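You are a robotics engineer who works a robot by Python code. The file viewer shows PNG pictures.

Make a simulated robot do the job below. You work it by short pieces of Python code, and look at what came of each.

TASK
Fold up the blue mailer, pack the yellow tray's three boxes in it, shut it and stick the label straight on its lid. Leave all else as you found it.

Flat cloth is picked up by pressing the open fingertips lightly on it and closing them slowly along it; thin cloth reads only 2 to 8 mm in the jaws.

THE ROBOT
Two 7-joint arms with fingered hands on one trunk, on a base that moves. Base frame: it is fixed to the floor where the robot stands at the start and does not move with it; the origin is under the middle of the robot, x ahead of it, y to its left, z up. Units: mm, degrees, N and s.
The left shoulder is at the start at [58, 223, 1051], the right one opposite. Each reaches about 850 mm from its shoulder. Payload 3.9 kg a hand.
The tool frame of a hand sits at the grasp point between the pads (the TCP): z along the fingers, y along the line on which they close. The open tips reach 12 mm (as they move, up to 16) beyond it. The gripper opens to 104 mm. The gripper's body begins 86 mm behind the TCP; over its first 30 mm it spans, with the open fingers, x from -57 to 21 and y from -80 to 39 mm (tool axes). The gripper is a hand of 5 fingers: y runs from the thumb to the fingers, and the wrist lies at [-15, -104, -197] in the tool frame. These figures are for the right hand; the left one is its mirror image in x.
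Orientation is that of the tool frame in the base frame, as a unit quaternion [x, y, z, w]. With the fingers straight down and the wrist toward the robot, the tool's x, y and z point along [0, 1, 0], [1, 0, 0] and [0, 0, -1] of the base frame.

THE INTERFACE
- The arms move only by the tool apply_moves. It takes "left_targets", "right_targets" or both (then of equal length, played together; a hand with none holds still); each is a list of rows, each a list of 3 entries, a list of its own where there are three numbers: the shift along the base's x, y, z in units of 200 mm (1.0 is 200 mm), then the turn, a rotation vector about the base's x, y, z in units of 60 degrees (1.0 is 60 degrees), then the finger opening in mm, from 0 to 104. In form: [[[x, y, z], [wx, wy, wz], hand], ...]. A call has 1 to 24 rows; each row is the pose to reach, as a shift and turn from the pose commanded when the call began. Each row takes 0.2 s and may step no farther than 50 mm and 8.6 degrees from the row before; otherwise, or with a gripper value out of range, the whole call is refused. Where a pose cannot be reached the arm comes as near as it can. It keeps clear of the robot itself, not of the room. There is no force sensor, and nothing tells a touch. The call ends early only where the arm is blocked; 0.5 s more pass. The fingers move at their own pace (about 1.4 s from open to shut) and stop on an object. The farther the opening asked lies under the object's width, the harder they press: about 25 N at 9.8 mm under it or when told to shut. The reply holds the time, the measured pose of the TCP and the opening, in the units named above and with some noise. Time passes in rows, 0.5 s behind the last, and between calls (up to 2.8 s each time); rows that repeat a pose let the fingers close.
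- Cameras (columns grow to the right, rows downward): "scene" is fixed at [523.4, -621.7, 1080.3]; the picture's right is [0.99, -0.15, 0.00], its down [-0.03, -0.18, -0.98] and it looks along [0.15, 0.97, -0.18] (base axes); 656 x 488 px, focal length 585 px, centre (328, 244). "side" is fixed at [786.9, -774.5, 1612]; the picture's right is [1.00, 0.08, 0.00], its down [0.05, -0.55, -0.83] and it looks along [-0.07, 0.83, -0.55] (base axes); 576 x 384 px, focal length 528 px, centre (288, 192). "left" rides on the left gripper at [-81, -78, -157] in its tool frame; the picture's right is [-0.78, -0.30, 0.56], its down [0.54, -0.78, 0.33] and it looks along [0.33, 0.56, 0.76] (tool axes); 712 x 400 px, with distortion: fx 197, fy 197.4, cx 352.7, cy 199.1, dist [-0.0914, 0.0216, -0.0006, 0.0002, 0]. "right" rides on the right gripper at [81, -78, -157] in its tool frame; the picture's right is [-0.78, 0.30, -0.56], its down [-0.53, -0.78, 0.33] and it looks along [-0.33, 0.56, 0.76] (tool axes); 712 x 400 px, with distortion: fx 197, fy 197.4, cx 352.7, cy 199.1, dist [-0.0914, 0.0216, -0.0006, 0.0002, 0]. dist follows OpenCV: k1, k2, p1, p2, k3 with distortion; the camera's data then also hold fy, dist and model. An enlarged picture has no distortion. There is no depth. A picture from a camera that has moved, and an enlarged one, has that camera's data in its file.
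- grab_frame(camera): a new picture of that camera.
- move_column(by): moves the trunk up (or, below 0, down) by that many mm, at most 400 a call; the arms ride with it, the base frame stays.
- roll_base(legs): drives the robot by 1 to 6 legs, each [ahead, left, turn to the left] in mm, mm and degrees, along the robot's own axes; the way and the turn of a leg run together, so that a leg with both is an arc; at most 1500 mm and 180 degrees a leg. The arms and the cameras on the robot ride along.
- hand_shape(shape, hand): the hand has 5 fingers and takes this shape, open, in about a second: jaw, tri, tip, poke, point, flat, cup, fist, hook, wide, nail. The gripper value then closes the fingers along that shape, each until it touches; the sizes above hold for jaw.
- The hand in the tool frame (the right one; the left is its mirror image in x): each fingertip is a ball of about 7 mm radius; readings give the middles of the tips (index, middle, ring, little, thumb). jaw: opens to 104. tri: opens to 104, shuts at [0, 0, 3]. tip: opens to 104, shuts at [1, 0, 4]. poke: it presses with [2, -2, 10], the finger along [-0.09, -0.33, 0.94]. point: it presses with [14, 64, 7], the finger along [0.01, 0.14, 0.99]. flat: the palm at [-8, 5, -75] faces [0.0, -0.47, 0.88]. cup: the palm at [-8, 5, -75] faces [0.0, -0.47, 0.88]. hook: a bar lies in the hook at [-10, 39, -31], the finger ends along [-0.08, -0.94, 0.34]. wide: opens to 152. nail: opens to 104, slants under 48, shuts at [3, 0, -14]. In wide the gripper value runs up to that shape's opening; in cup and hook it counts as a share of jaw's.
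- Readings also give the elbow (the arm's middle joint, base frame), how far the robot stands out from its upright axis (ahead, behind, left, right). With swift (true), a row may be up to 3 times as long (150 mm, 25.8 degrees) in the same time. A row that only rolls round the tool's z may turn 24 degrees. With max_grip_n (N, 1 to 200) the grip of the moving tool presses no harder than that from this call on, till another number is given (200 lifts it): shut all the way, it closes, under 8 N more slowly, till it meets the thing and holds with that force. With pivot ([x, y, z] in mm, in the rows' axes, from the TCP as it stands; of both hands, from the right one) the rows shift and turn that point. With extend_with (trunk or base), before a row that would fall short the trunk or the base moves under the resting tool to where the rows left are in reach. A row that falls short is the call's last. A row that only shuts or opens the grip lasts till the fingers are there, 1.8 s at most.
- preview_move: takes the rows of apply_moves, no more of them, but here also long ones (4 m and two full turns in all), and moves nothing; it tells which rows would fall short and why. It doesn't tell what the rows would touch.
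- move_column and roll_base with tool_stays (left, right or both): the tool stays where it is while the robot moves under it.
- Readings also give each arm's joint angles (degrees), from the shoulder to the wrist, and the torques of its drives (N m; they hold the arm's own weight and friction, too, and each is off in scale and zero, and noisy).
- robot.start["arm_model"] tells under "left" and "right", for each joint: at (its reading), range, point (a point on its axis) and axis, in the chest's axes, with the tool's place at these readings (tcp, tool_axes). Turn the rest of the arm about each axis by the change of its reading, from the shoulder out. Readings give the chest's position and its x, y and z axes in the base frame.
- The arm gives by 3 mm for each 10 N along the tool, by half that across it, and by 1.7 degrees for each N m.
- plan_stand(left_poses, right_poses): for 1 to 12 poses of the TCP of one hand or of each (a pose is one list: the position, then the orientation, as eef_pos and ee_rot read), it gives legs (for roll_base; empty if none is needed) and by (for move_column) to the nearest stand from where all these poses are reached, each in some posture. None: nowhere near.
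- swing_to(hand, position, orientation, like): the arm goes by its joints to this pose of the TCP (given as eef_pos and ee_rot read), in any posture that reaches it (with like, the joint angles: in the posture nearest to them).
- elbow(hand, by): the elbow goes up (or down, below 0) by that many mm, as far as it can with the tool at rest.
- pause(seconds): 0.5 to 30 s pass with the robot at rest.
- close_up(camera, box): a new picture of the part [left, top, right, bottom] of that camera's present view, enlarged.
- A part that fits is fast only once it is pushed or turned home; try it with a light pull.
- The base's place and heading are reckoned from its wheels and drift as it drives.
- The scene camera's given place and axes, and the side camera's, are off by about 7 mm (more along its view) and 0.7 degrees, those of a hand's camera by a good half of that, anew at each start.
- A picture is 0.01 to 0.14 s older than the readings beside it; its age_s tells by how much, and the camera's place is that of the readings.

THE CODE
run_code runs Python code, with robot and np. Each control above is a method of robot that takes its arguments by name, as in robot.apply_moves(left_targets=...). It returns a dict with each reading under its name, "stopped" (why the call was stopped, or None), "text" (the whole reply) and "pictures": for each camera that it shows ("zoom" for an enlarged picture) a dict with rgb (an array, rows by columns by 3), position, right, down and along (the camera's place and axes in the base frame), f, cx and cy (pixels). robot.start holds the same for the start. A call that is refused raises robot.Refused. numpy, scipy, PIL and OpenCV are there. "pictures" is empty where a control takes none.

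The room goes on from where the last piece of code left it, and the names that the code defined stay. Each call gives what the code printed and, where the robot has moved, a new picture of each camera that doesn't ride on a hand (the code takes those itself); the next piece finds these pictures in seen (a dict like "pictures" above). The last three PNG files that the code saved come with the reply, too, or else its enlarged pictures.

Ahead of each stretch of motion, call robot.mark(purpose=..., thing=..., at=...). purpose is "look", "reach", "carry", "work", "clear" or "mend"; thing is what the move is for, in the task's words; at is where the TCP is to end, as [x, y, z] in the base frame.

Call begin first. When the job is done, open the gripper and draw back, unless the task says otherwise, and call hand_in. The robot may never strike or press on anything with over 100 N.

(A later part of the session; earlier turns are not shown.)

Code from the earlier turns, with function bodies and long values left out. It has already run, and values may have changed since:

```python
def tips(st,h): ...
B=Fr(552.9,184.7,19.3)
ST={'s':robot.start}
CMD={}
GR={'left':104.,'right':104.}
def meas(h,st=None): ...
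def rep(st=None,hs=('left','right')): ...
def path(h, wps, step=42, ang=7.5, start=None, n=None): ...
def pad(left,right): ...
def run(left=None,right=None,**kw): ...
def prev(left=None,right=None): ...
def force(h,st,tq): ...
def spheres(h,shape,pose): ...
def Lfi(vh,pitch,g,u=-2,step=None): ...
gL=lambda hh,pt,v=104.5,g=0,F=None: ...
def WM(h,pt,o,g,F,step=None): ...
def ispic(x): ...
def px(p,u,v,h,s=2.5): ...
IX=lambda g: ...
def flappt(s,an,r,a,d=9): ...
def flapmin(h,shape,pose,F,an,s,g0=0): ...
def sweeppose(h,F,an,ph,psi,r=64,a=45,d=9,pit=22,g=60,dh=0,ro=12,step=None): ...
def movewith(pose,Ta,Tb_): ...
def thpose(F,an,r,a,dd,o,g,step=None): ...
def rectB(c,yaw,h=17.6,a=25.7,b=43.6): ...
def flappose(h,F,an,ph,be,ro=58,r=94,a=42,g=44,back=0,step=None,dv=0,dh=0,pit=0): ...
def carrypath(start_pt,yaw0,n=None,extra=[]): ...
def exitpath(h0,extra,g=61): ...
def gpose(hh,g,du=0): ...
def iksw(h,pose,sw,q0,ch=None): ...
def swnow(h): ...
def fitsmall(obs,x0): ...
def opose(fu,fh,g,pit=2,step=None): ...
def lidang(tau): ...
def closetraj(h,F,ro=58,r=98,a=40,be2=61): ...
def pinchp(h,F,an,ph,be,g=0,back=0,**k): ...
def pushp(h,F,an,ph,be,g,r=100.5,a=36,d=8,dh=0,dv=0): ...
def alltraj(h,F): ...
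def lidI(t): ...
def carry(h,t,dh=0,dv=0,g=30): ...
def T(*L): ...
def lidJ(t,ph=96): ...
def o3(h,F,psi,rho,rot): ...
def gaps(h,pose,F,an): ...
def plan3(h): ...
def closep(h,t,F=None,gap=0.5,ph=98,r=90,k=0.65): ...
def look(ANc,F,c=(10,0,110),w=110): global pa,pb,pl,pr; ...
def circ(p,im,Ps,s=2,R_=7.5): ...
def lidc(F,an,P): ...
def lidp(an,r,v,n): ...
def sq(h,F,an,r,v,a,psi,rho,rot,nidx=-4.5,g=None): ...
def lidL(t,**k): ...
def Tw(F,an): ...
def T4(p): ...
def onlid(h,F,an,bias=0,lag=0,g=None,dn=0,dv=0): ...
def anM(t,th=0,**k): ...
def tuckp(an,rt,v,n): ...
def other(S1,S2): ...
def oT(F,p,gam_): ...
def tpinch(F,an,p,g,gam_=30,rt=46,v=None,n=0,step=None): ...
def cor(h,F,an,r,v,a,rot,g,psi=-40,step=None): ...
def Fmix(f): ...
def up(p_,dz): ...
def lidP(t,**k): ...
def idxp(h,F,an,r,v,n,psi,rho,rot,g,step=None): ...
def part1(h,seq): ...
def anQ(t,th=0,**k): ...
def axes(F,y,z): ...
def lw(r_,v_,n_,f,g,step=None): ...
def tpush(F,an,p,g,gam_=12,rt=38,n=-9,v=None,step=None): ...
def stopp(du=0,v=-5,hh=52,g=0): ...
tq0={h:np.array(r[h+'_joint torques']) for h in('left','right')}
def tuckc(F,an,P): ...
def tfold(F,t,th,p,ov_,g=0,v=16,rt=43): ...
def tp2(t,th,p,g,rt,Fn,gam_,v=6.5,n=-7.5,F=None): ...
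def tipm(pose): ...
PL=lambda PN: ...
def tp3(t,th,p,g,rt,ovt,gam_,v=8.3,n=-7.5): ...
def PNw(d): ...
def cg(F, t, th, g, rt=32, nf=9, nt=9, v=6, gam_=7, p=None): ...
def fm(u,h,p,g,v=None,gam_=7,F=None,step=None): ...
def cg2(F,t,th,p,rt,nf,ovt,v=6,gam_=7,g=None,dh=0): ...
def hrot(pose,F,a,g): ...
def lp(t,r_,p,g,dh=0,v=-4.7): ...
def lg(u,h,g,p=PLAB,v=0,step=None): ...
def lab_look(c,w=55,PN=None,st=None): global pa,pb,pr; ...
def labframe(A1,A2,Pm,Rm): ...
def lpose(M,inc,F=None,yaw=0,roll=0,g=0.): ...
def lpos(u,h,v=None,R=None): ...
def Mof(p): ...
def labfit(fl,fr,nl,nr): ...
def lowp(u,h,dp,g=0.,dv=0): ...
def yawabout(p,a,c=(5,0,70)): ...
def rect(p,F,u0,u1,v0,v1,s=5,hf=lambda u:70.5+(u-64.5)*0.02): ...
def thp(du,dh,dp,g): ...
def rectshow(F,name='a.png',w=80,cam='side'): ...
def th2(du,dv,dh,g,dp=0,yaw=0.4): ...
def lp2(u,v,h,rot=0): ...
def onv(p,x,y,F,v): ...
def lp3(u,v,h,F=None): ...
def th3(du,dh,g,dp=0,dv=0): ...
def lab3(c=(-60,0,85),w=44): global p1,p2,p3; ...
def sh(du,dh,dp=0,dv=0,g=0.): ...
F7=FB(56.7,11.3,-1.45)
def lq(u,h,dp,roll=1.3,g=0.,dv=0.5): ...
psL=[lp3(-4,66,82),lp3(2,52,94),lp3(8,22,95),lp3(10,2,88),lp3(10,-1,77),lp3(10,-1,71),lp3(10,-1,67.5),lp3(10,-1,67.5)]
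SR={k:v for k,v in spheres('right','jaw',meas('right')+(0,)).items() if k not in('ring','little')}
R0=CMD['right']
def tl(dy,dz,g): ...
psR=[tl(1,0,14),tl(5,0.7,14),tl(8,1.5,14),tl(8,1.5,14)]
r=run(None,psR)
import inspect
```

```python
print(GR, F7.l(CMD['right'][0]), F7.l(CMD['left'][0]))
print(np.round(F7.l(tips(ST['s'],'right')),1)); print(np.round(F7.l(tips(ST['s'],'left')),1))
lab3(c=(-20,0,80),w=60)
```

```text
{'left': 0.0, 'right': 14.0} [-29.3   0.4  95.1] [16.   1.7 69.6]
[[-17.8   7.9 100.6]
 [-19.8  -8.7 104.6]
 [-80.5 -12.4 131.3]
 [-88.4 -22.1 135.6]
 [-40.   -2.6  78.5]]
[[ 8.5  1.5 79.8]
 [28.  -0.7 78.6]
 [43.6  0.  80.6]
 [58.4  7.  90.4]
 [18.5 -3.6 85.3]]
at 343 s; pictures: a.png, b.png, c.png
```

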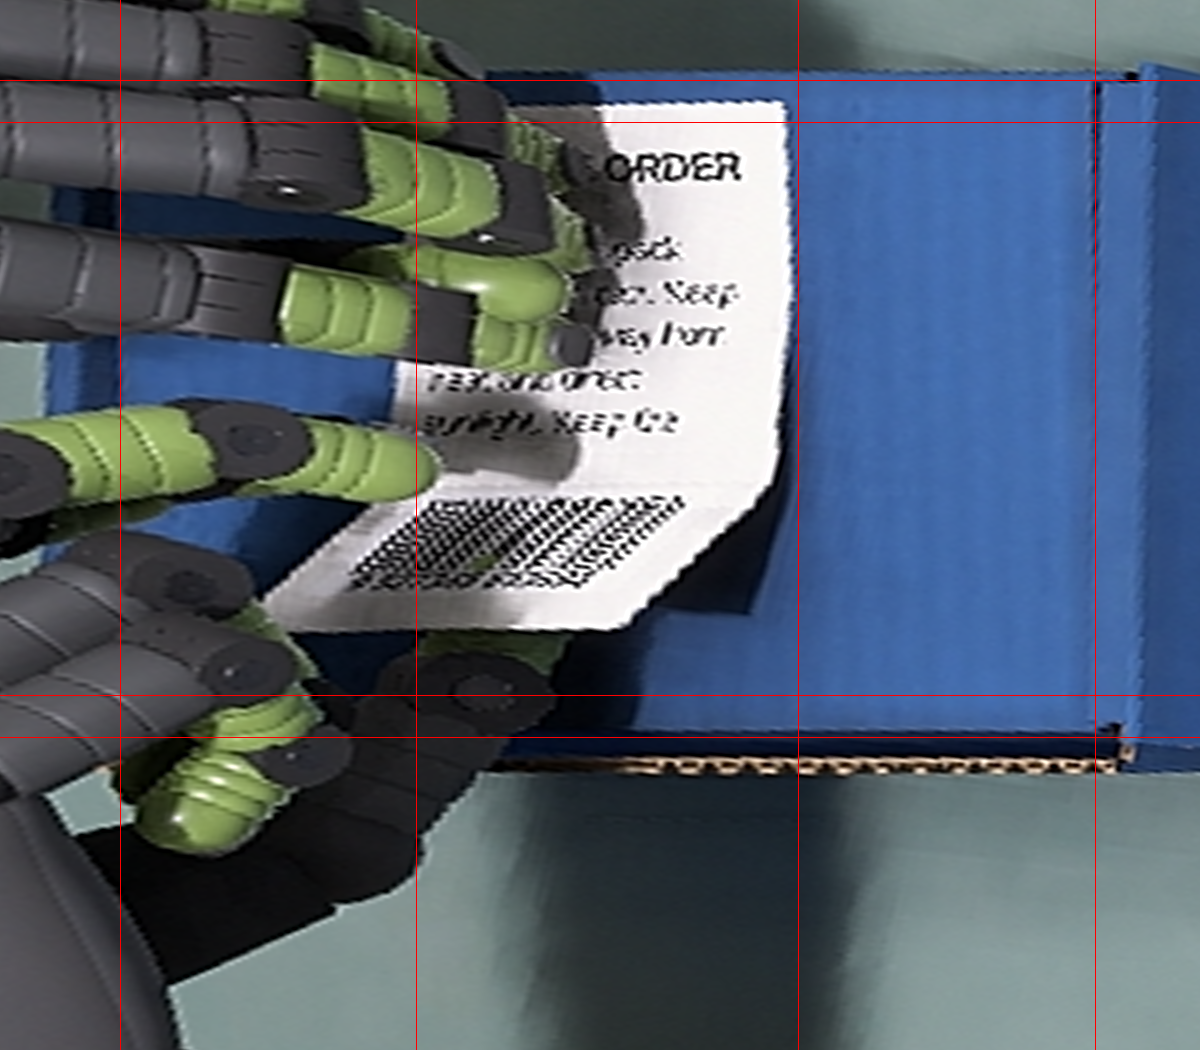

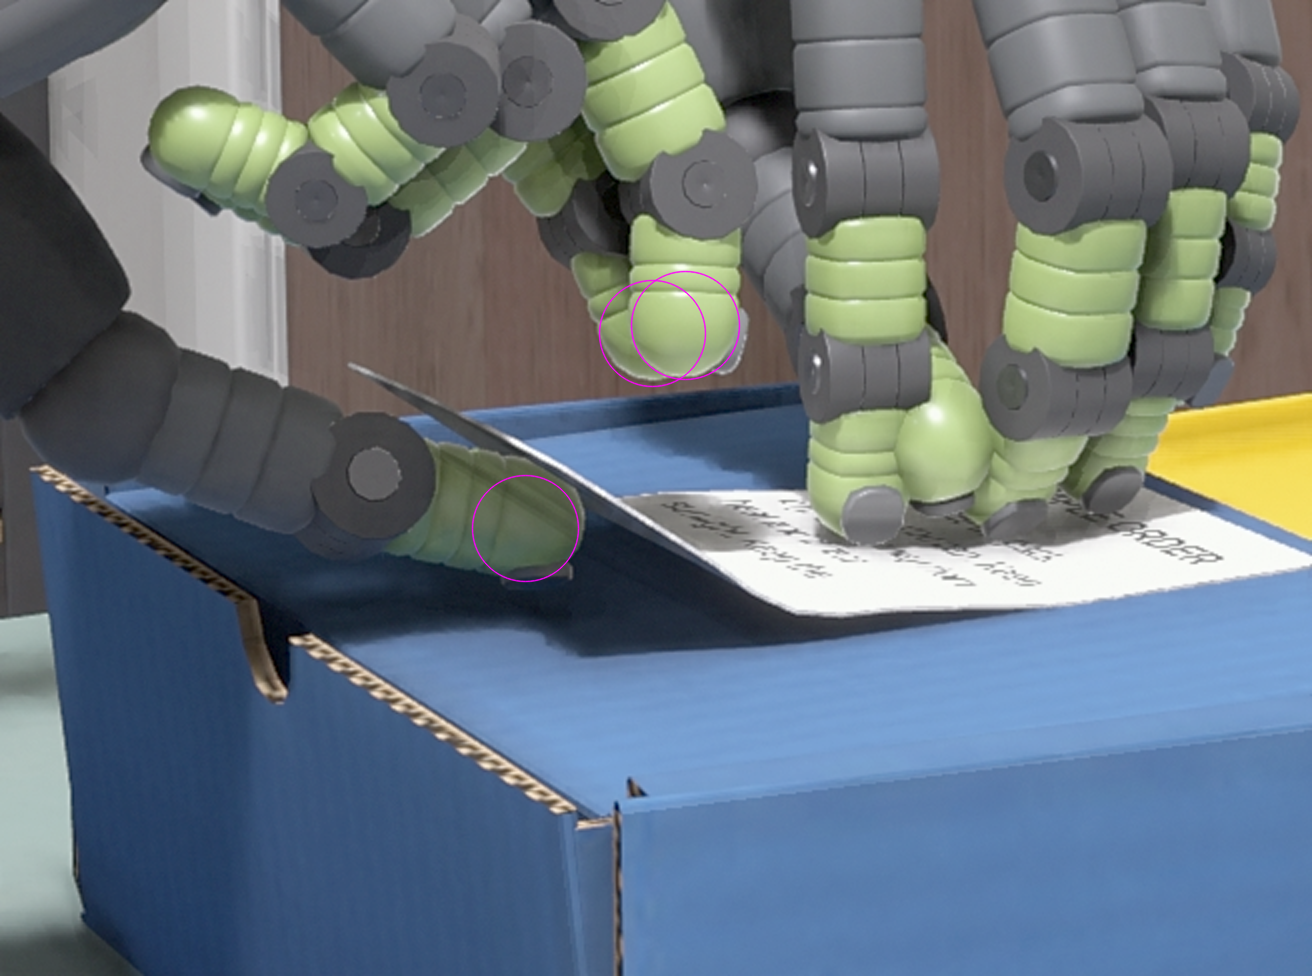

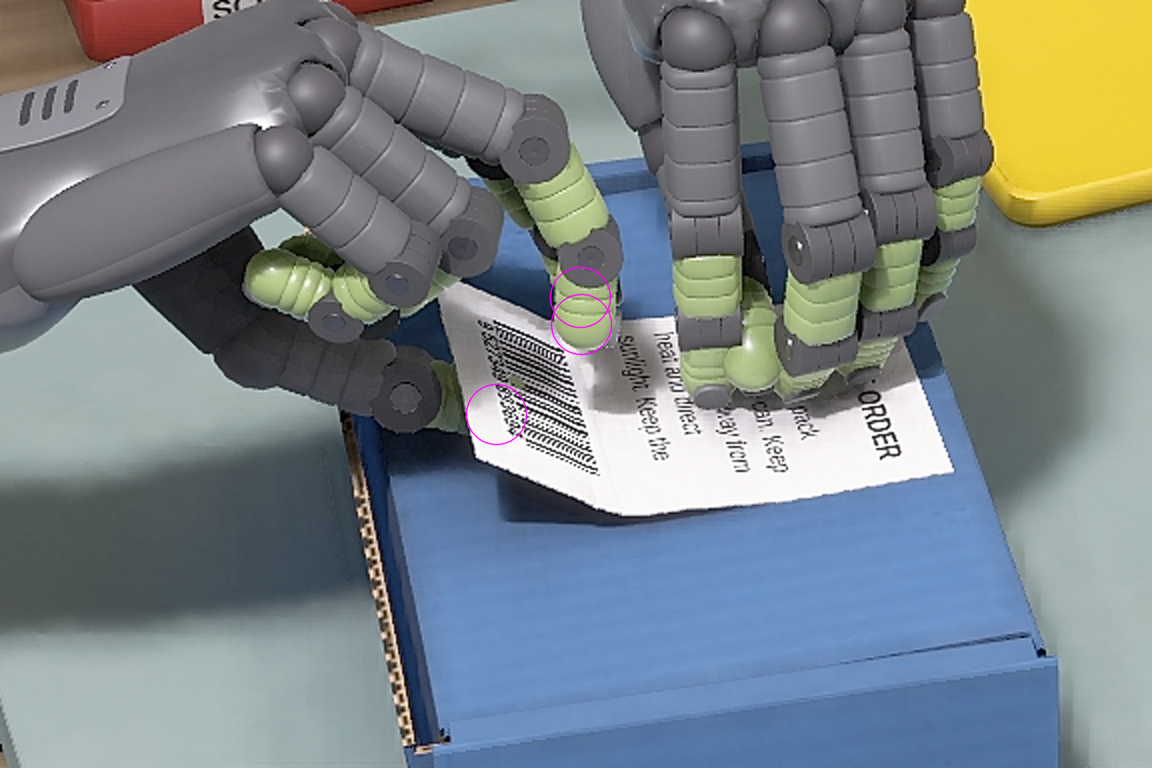

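```python
P0R,R0R=CMD['right'][0].copy(),CMD['right'][1].copy()
robot.mark(purpose='clear',thing='label',at=[float(x) for x in P0R+F7.R@[-60,0,15]])
r=run(None,[(P0R+F7.R@[-3.5,0,0.6],R0R,14.),(P0R+F7.R@[-7,0,1.2],R0R,14.)])
print(np.round(F7.l(tips(r,'right')),1)); print(force('left',r,tq0['left']))
lab3(c=(-20,0,80),w=60)
```

```text
rows 2
right tcp [21.7 11.6 94.4] err [ 1.3 -1.  -1.9] rot [-0.1 -0.5  0.1] grip 14.6 q [16, -2, -52, 100, -68, -66, 56] elb [-364. -200.   54.]
[[-22.3   7.7 100.4]
 [-24.3  -8.8 104.4]
 [-85.1 -13.2 129. ]
 [-90.9 -23.1 133.3]
 [-43.3  -1.2  79.6]]
[-3.7  2.6 15.8]
at 344 s; pictures: scene, side, a.png, b.png, c.png
```

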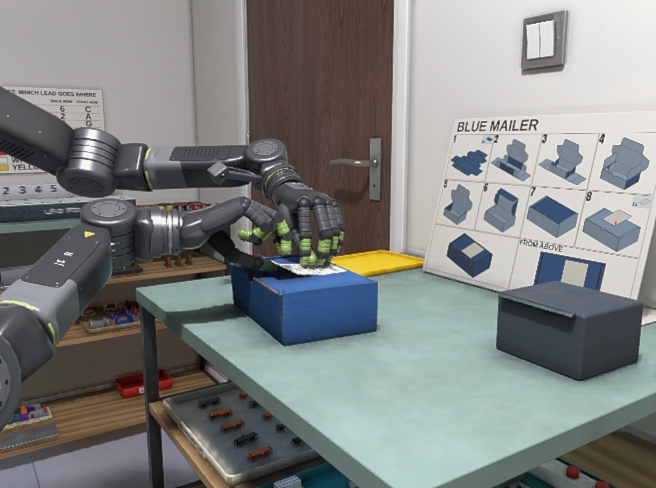

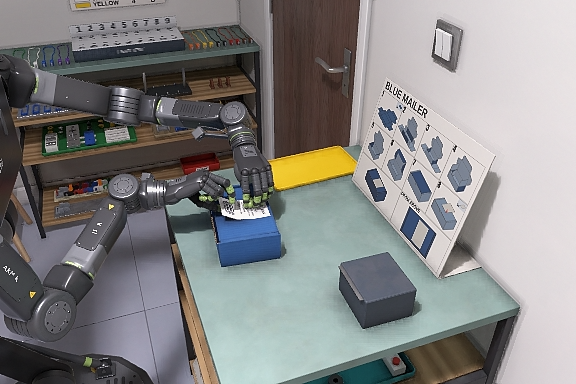

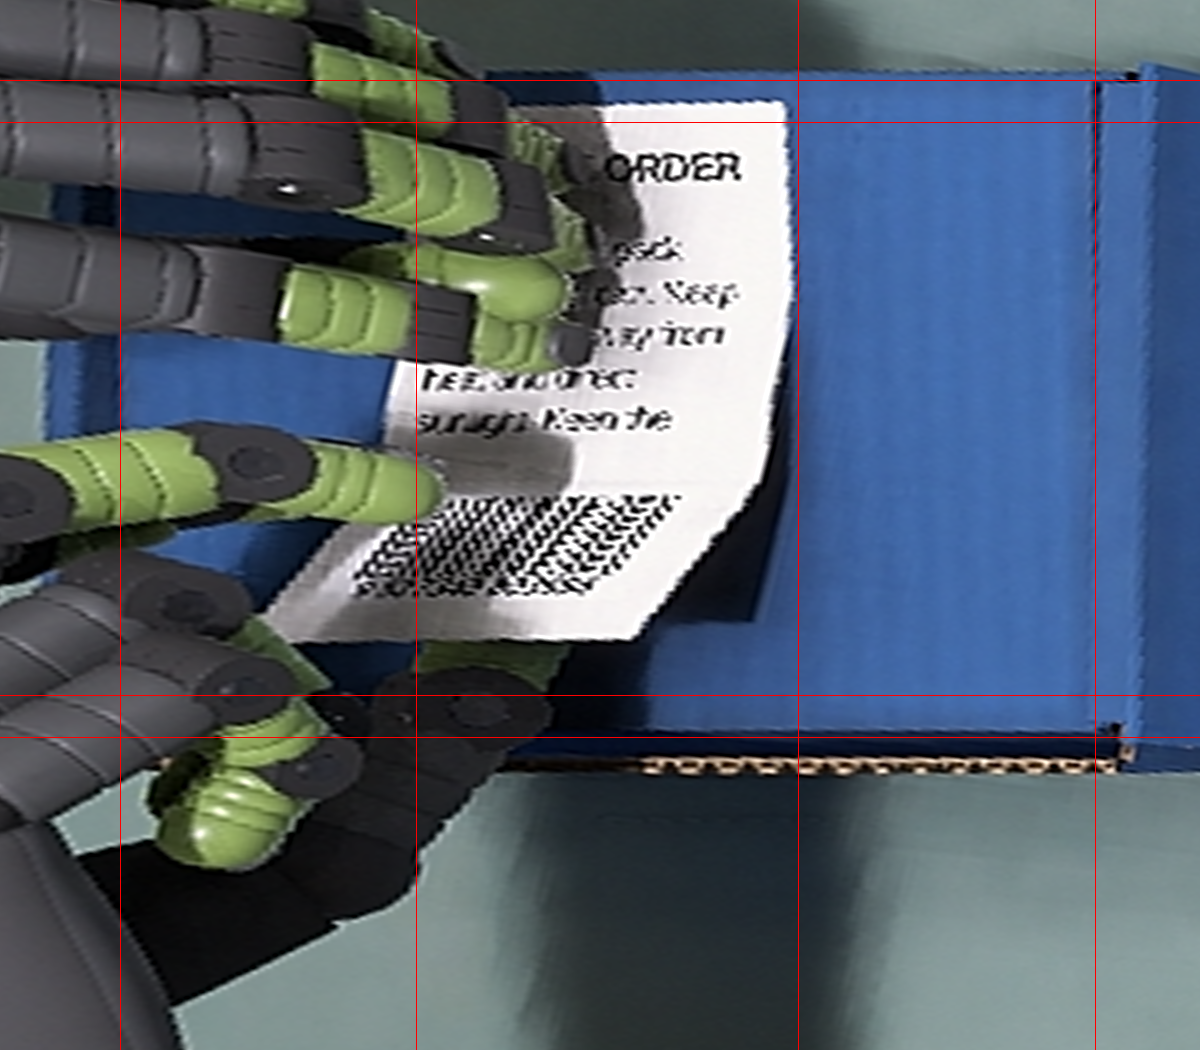

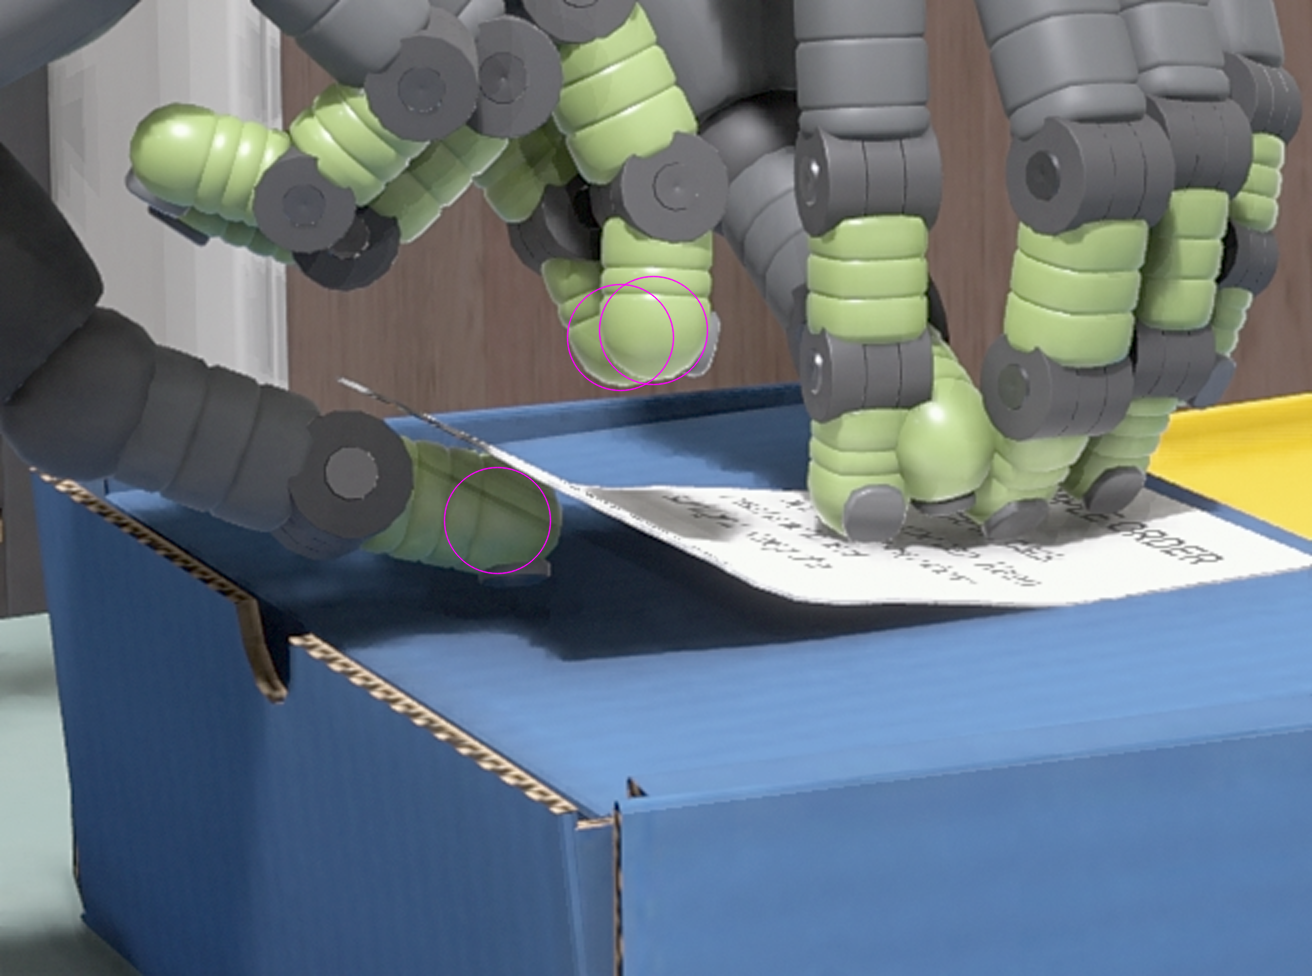

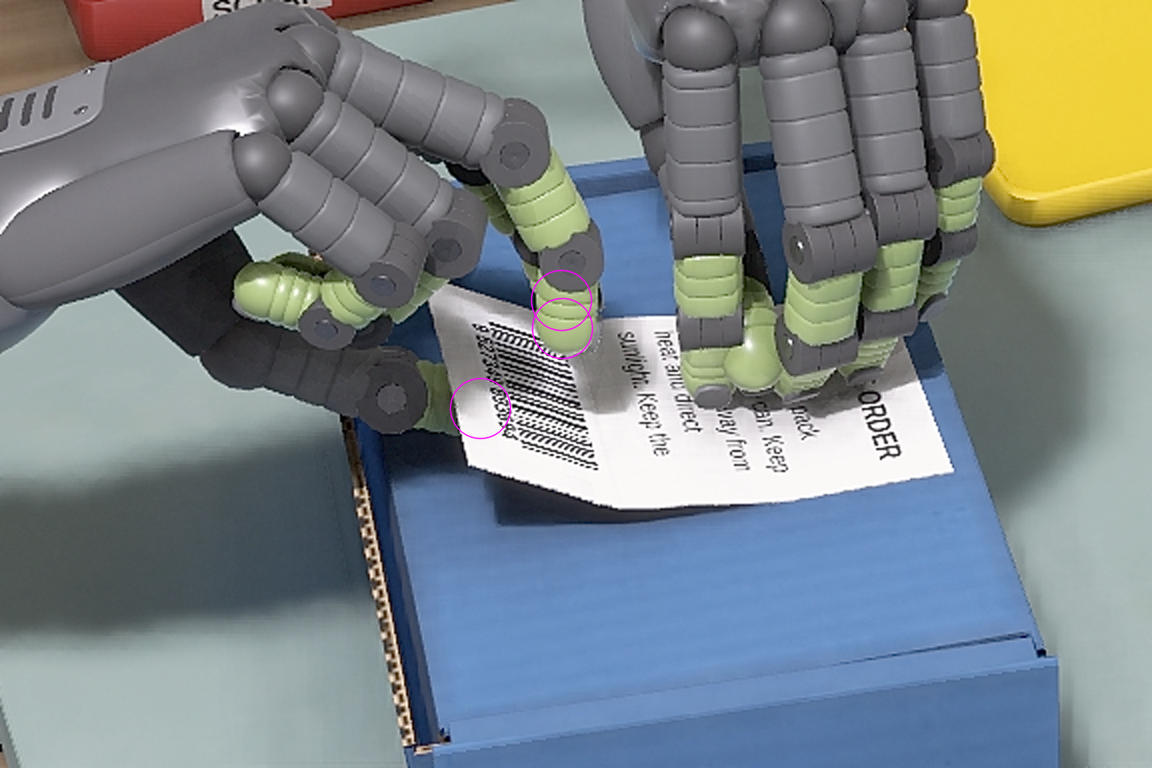

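```python
r=run(None,[(P0R+F7.R@[-10,0,1.4],R0R,14.),(P0R+F7.R@[-13,0,1.6],R0R,14.),(P0R+F7.R@[-16,0,1.8],R0R,14.)])
print(np.round(F7.l(tips(r,'right')),1)); print(force('left',r,tq0['left']))
lab3(c=(-20,0,80),w=60)
```

```text
rows 3
right tcp [ 8.4 12.7 96.3] err [-3.1 -0.2 -0.6] rot [-0.1 -0.5  0.1] grip 14.0 q [14, -1, -53, 102, -68, -67, 55] elb [-373. -200.   51.]
[[ -35.7    8.5  102.3]
 [ -37.7   -8.1  106.3]
 [ -98.5  -12.5  130.9]
 [-104.4  -22.4  135.2]
 [ -55.2   -1.6   83.2]]
[-2.3  1.3 14.8]
at 345 s; pictures: scene, side, a.png, b.png, c.png
```

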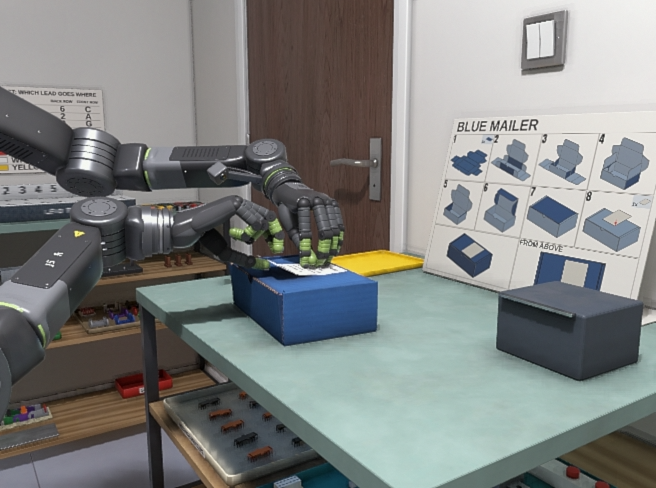

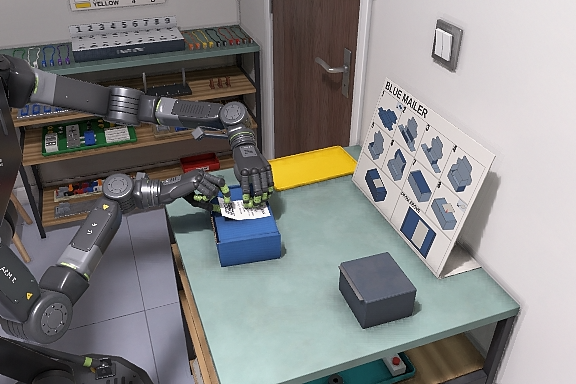

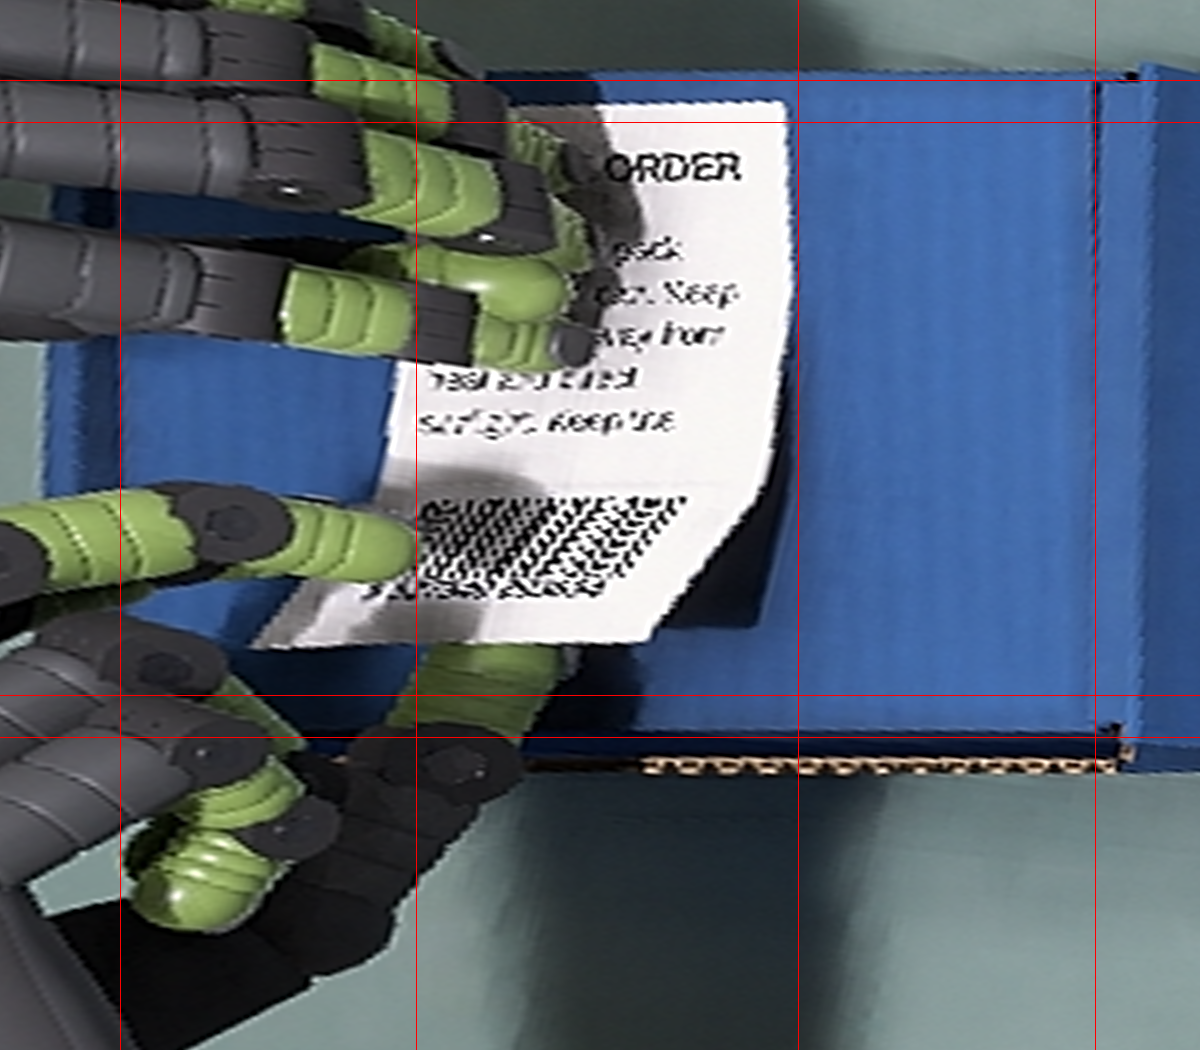

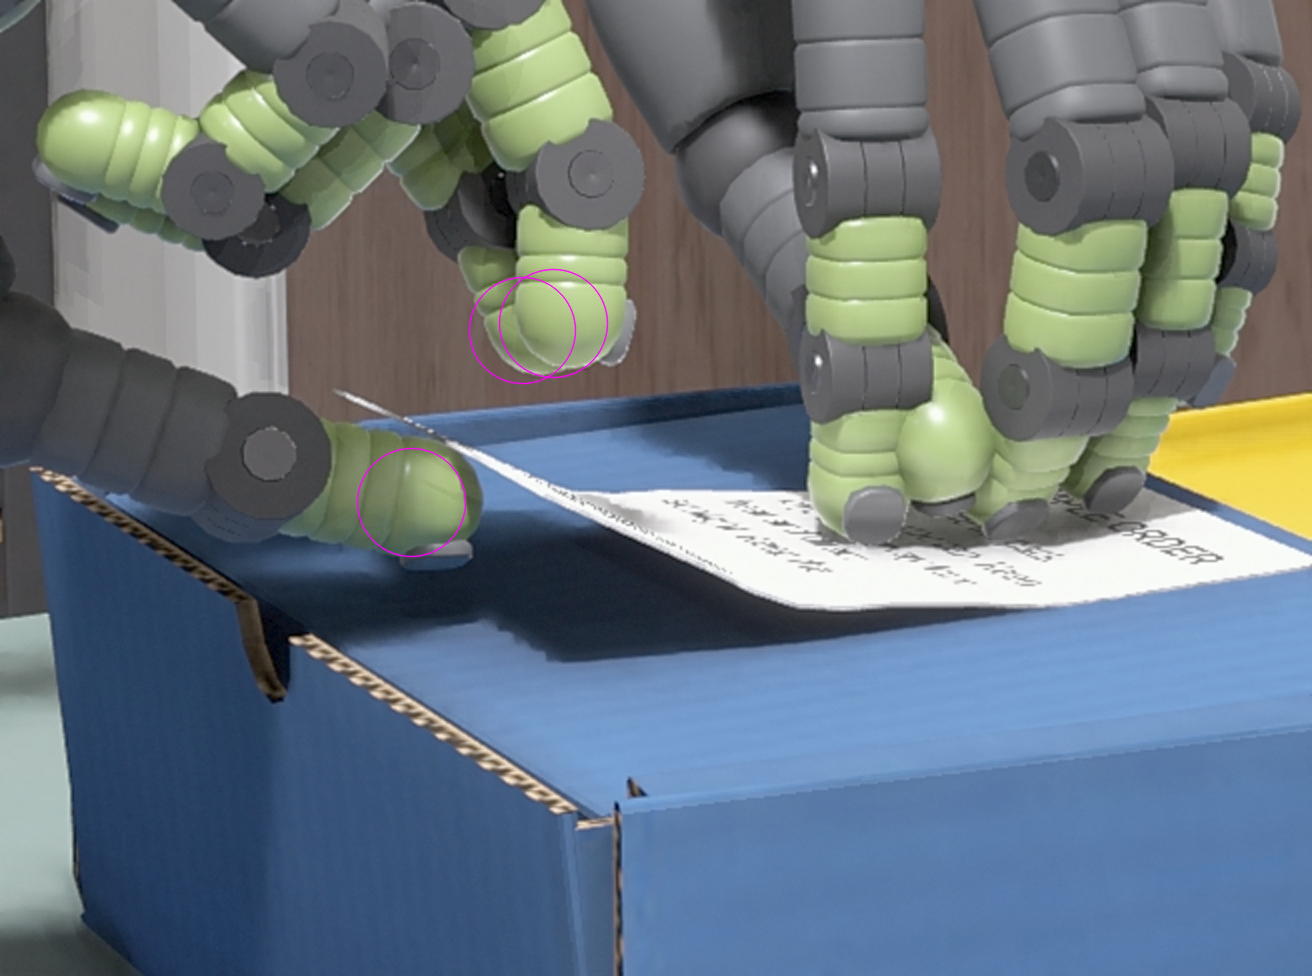

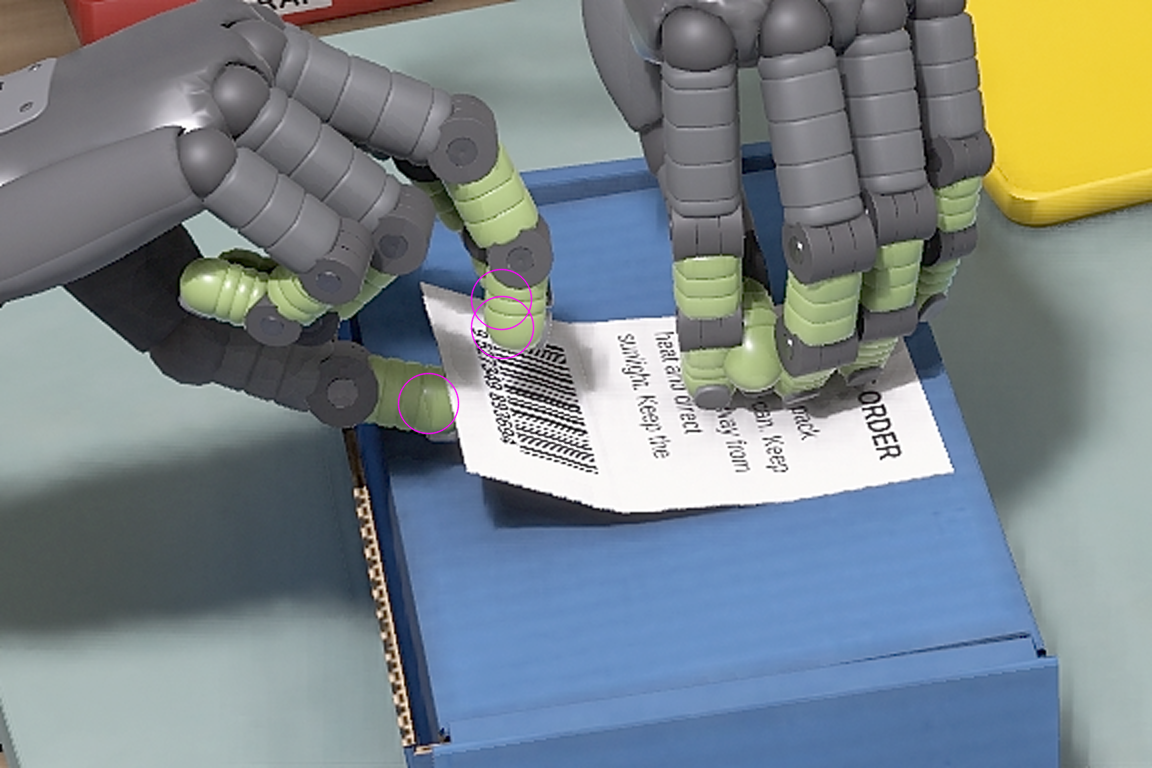

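```python
r=run(None,[(P0R+F7.R@[-22,0,1.8],R0R,14.),(P0R+F7.R@[-31,0,2.2],R0R,14.),(P0R+F7.R@[-43,0,4],R0R,14.),(P0R+F7.R@[-55,0,8],R0R,14.)])
print(np.round(F7.l(tips(r,'right')),1)); print(force('left',r,tq0['left']))
lab3(c=(-20,0,80),w=60)
```

```text
rows 4
right tcp [-29.3  12.9 103.3] err [-1.7 -0.9  0.2] rot [-0.2 -0.4  0.1] grip 14.0 q [10, 0, -57, 108, -71, -71, 53] elb [-398. -204.   49.]
[[ -73.3    7.8  109.3]
 [ -75.3   -8.8  113.3]
 [-136.1  -13.1  138. ]
 [-141.9  -23.   142.3]
 [ -92.8   -2.3   90.2]]
[-2.   1.4 14.6]
at 347 s; pictures: scene, side, a.png, b.png, c.png
```

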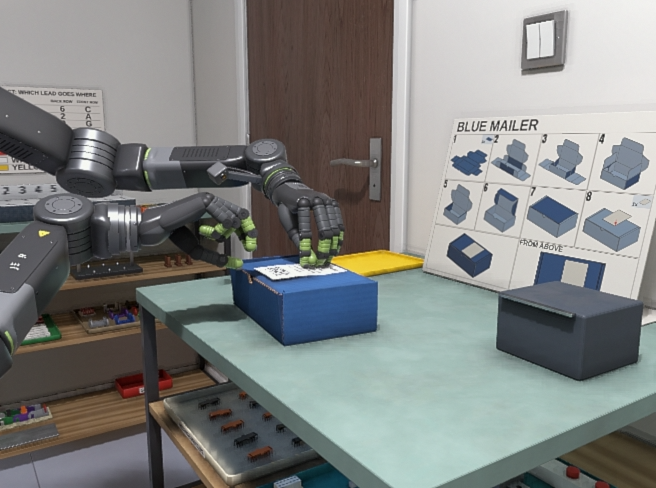

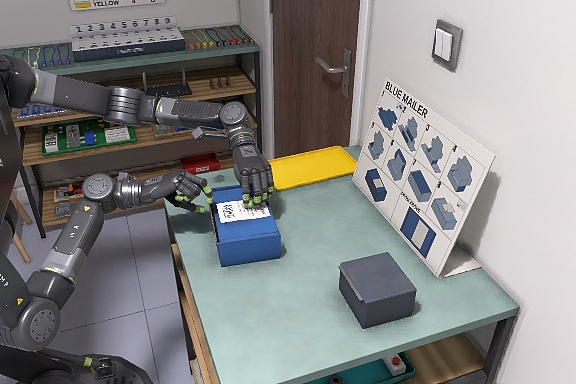

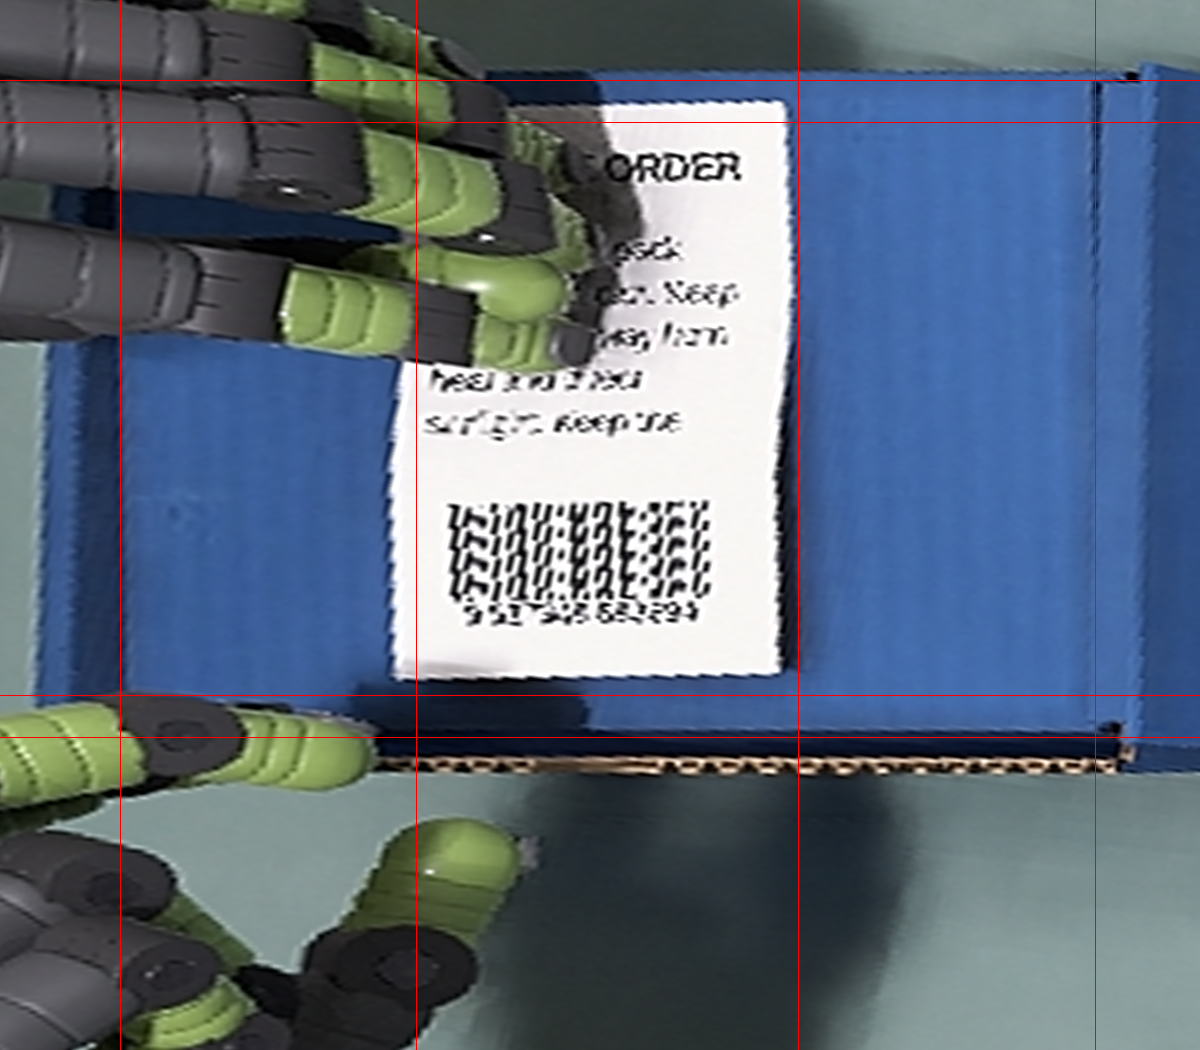

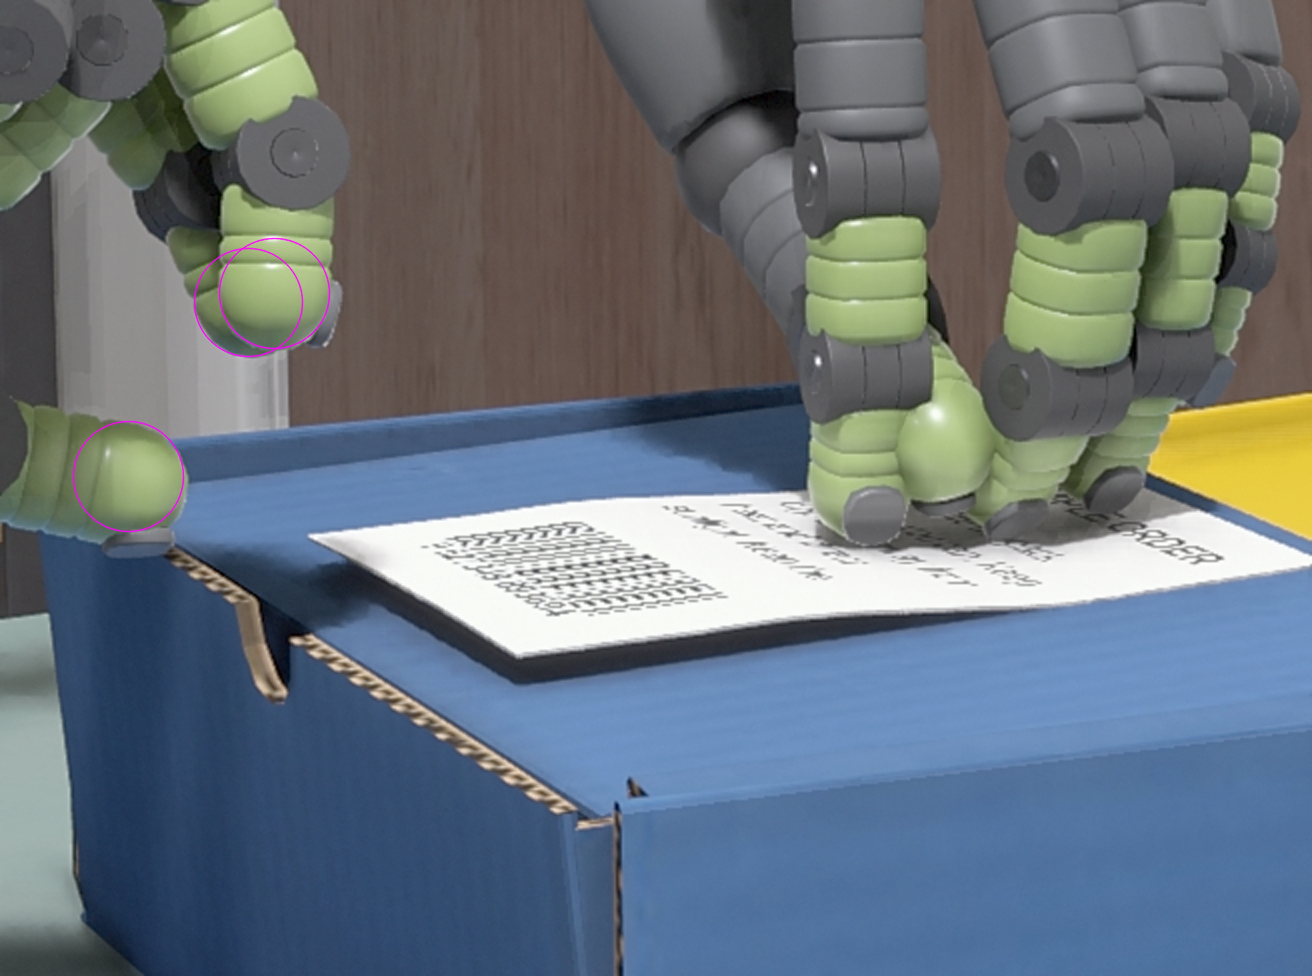

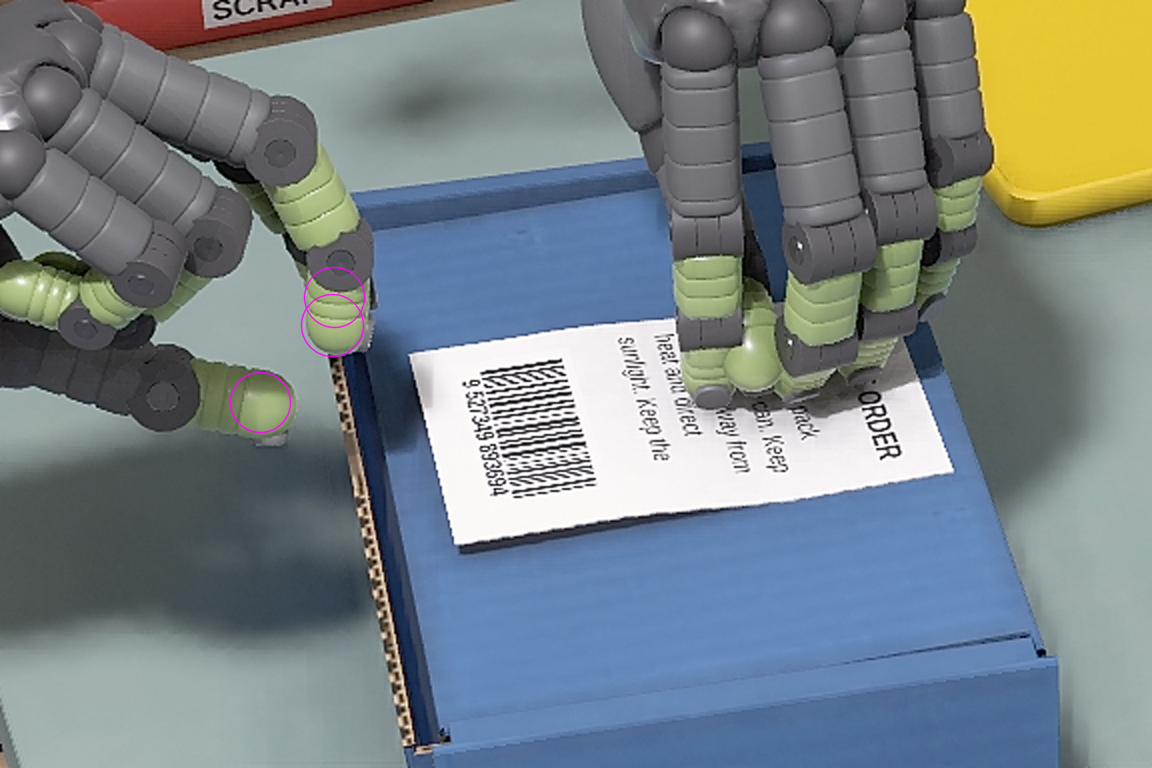

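```python
Rr=CMD['right'][1]
pr=path('right',[(B.w((-50,-10,125)),Rr,30.),(B.w((-70,-90,170)),Rr,80.),(B.w((-75,-170,200)),Rr,104.)],step=40)
def hop(u0,u1,h0,h1,top=87.):
    return [lp3(u0,-1,(h0+top)/2+2),lp3(u0+(u1-u0)*.15,-1,top),lp3(u0+(u1-u0)*.8,-1,top+1),lp3(u1,-1,82),lp3(u1,-1,75),lp3(u1,-1,70.5),lp3(u1,-1,h1),lp3(u1,-1,h1)]
pl=hop(10,-17,67.5,67.0)
print(len(pr),len(pl))
prev(pl,pr)
```

```text
6 8
rows 8 right hand would fall short: row 6, 7, 8 (row 6: joint 4 at its end (1 is at the shoulder); short by 24.0 mm and 0.0 degrees; the last pose is in reach with the trunk moved by 50.0 mm; with extend_with the robot looks for a place from which the rows are in reach)
left fingertips at the last pose, as now bent (base frame): [[586.0, 211.0, 887.0], [605.0, 215.0, 887.0], [619.0, 221.0, 888.0], [632.0, 232.0, 898.0], [597.0, 210.0, 893.0]]
right fingertips at the last pose, as now bent (base frame): [[548.0, 11.0, 1025.0], [551.0, -6.0, 1029.0], [494.0, -29.0, 1053.0], [491.0, -40.0, 1058.0], [531.0, -6.0, 1006.0]]
at 347 s; pictures: scene, side
```

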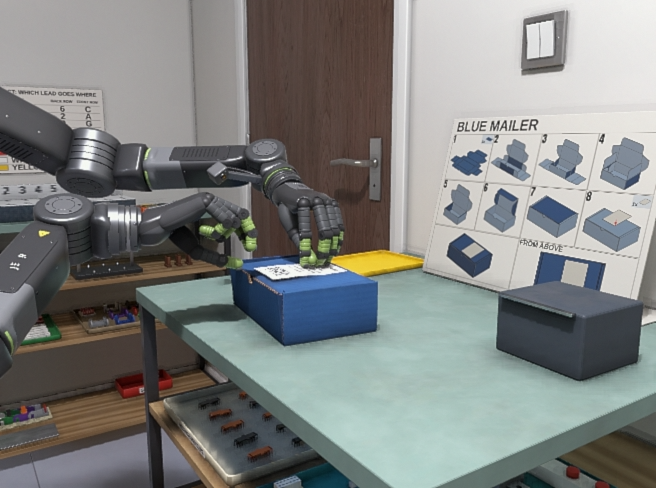

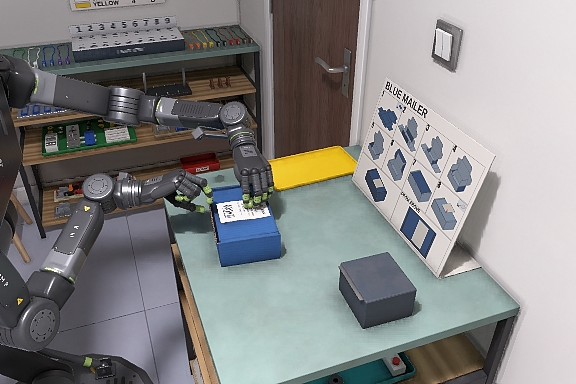

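```python
for end in [(-30,-170,165),(-10,-190,170)]:
    pr=path('right',[(B.w((-42,-15,122)),Rr,30.),(B.w((-42,-90,150)),Rr,80.),(B.w(end),Rr,104.)],step=40)
    print(len(pr)); prev(pl,pr)
    l_,r_,n_=pad(pl,pr)
    print([other(spheres('left','wide',a),spheres('right','jaw',b)) for a,b in zip(l_,r_)])
```

```text
6
rows 8 every row is in reach
left fingertips at the last pose, as now bent (base frame): [[586.0, 211.0, 887.0], [605.0, 215.0, 887.0], [619.0, 221.0, 888.0], [632.0, 232.0, 898.0], [597.0, 210.0, 893.0]]
right fingertips at the last pose, as now bent (base frame): [[590.0, 26.0, 990.0], [593.0, 9.0, 994.0], [537.0, -14.0, 1018.0], [533.0, -25.0, 1023.0], [574.0, 9.0, 971.0]]
[79, 76, 76, 101, 133, 166, 168, 168]
6
rows 8 every row is in reach
left fingertips at the last pose, as now bent (base frame): [[586.0, 211.0, 887.0], [605.0, 215.0, 887.0], [619.0, 221.0, 888.0], [632.0, 232.0, 898.0], [597.0, 210.0, 893.0]]
right fingertips at the last pose, as now bent (base frame): [[616.0, 14.0, 995.0], [619.0, -4.0, 999.0], [562.0, -26.0, 1023.0], [559.0, -37.0, 1028.0], [599.0, -3.0, 976.0]]
[78, 78, 84, 113, 147, 184, 185, 185]
at 347 s; pictures: scene, side
```

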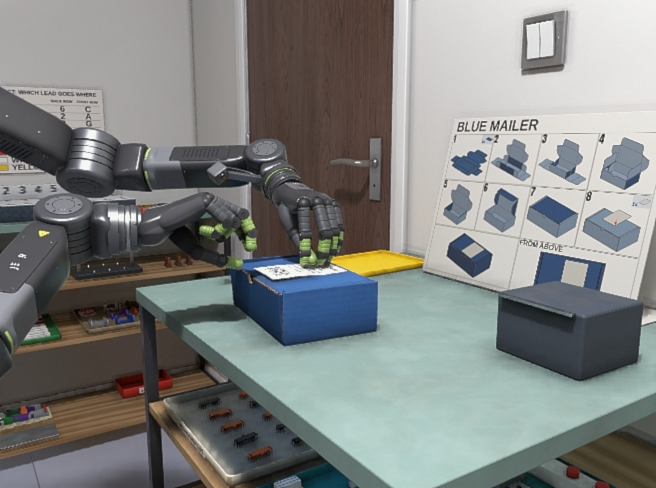

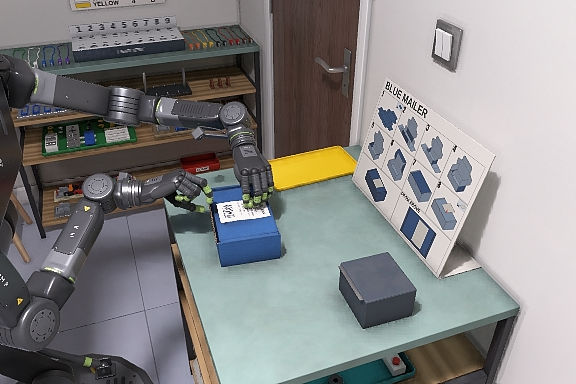

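```python
for end in [(-70,-70,180),(-60,-80,185)]:
    pr=path('right',[(B.w((-48,-5,122)),Rr,30.),(B.w(end),Rr,104.)],step=32)
    print(len(pr)); prev(pl,pr)
    l_,r_,n_=pad(pl,pr)
    print([other(spheres('left','wide',a),spheres('right','jaw',b)) for a,b in zip(l_,r_)])
    print(other(spheres('left','wide',lp3(-54,-1,67)),spheres('right','jaw',pr[-1])))
```

```text
5
rows 8 every row is in reach
left fingertips at the last pose, as now bent (base frame): [[586.0, 211.0, 887.0], [605.0, 215.0, 887.0], [619.0, 221.0, 888.0], [632.0, 232.0, 898.0], [597.0, 210.0, 893.0]]
right fingertips at the last pose, as now bent (base frame): [[519.0, 107.0, 1005.0], [523.0, 90.0, 1009.0], [466.0, 67.0, 1033.0], [463.0, 56.0, 1038.0], [503.0, 91.0, 986.0]]
[83, 84, 76, 87, 106, 108, 110, 110]
94
5
rows 8 every row is in reach
left fingertips at the last pose, as now bent (base frame): [[586.0, 211.0, 887.0], [605.0, 215.0, 887.0], [619.0, 221.0, 888.0], [632.0, 232.0, 898.0], [597.0, 210.0, 893.0]]
right fingertips at the last pose, as now bent (base frame): [[532.0, 101.0, 1010.0], [535.0, 84.0, 1014.0], [479.0, 61.0, 1038.0], [475.0, 50.0, 1043.0], [516.0, 84.0, 991.0]]
[83, 81, 72, 85, 110, 112, 114, 114]
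102
at 347 s; pictures: scene, side
```

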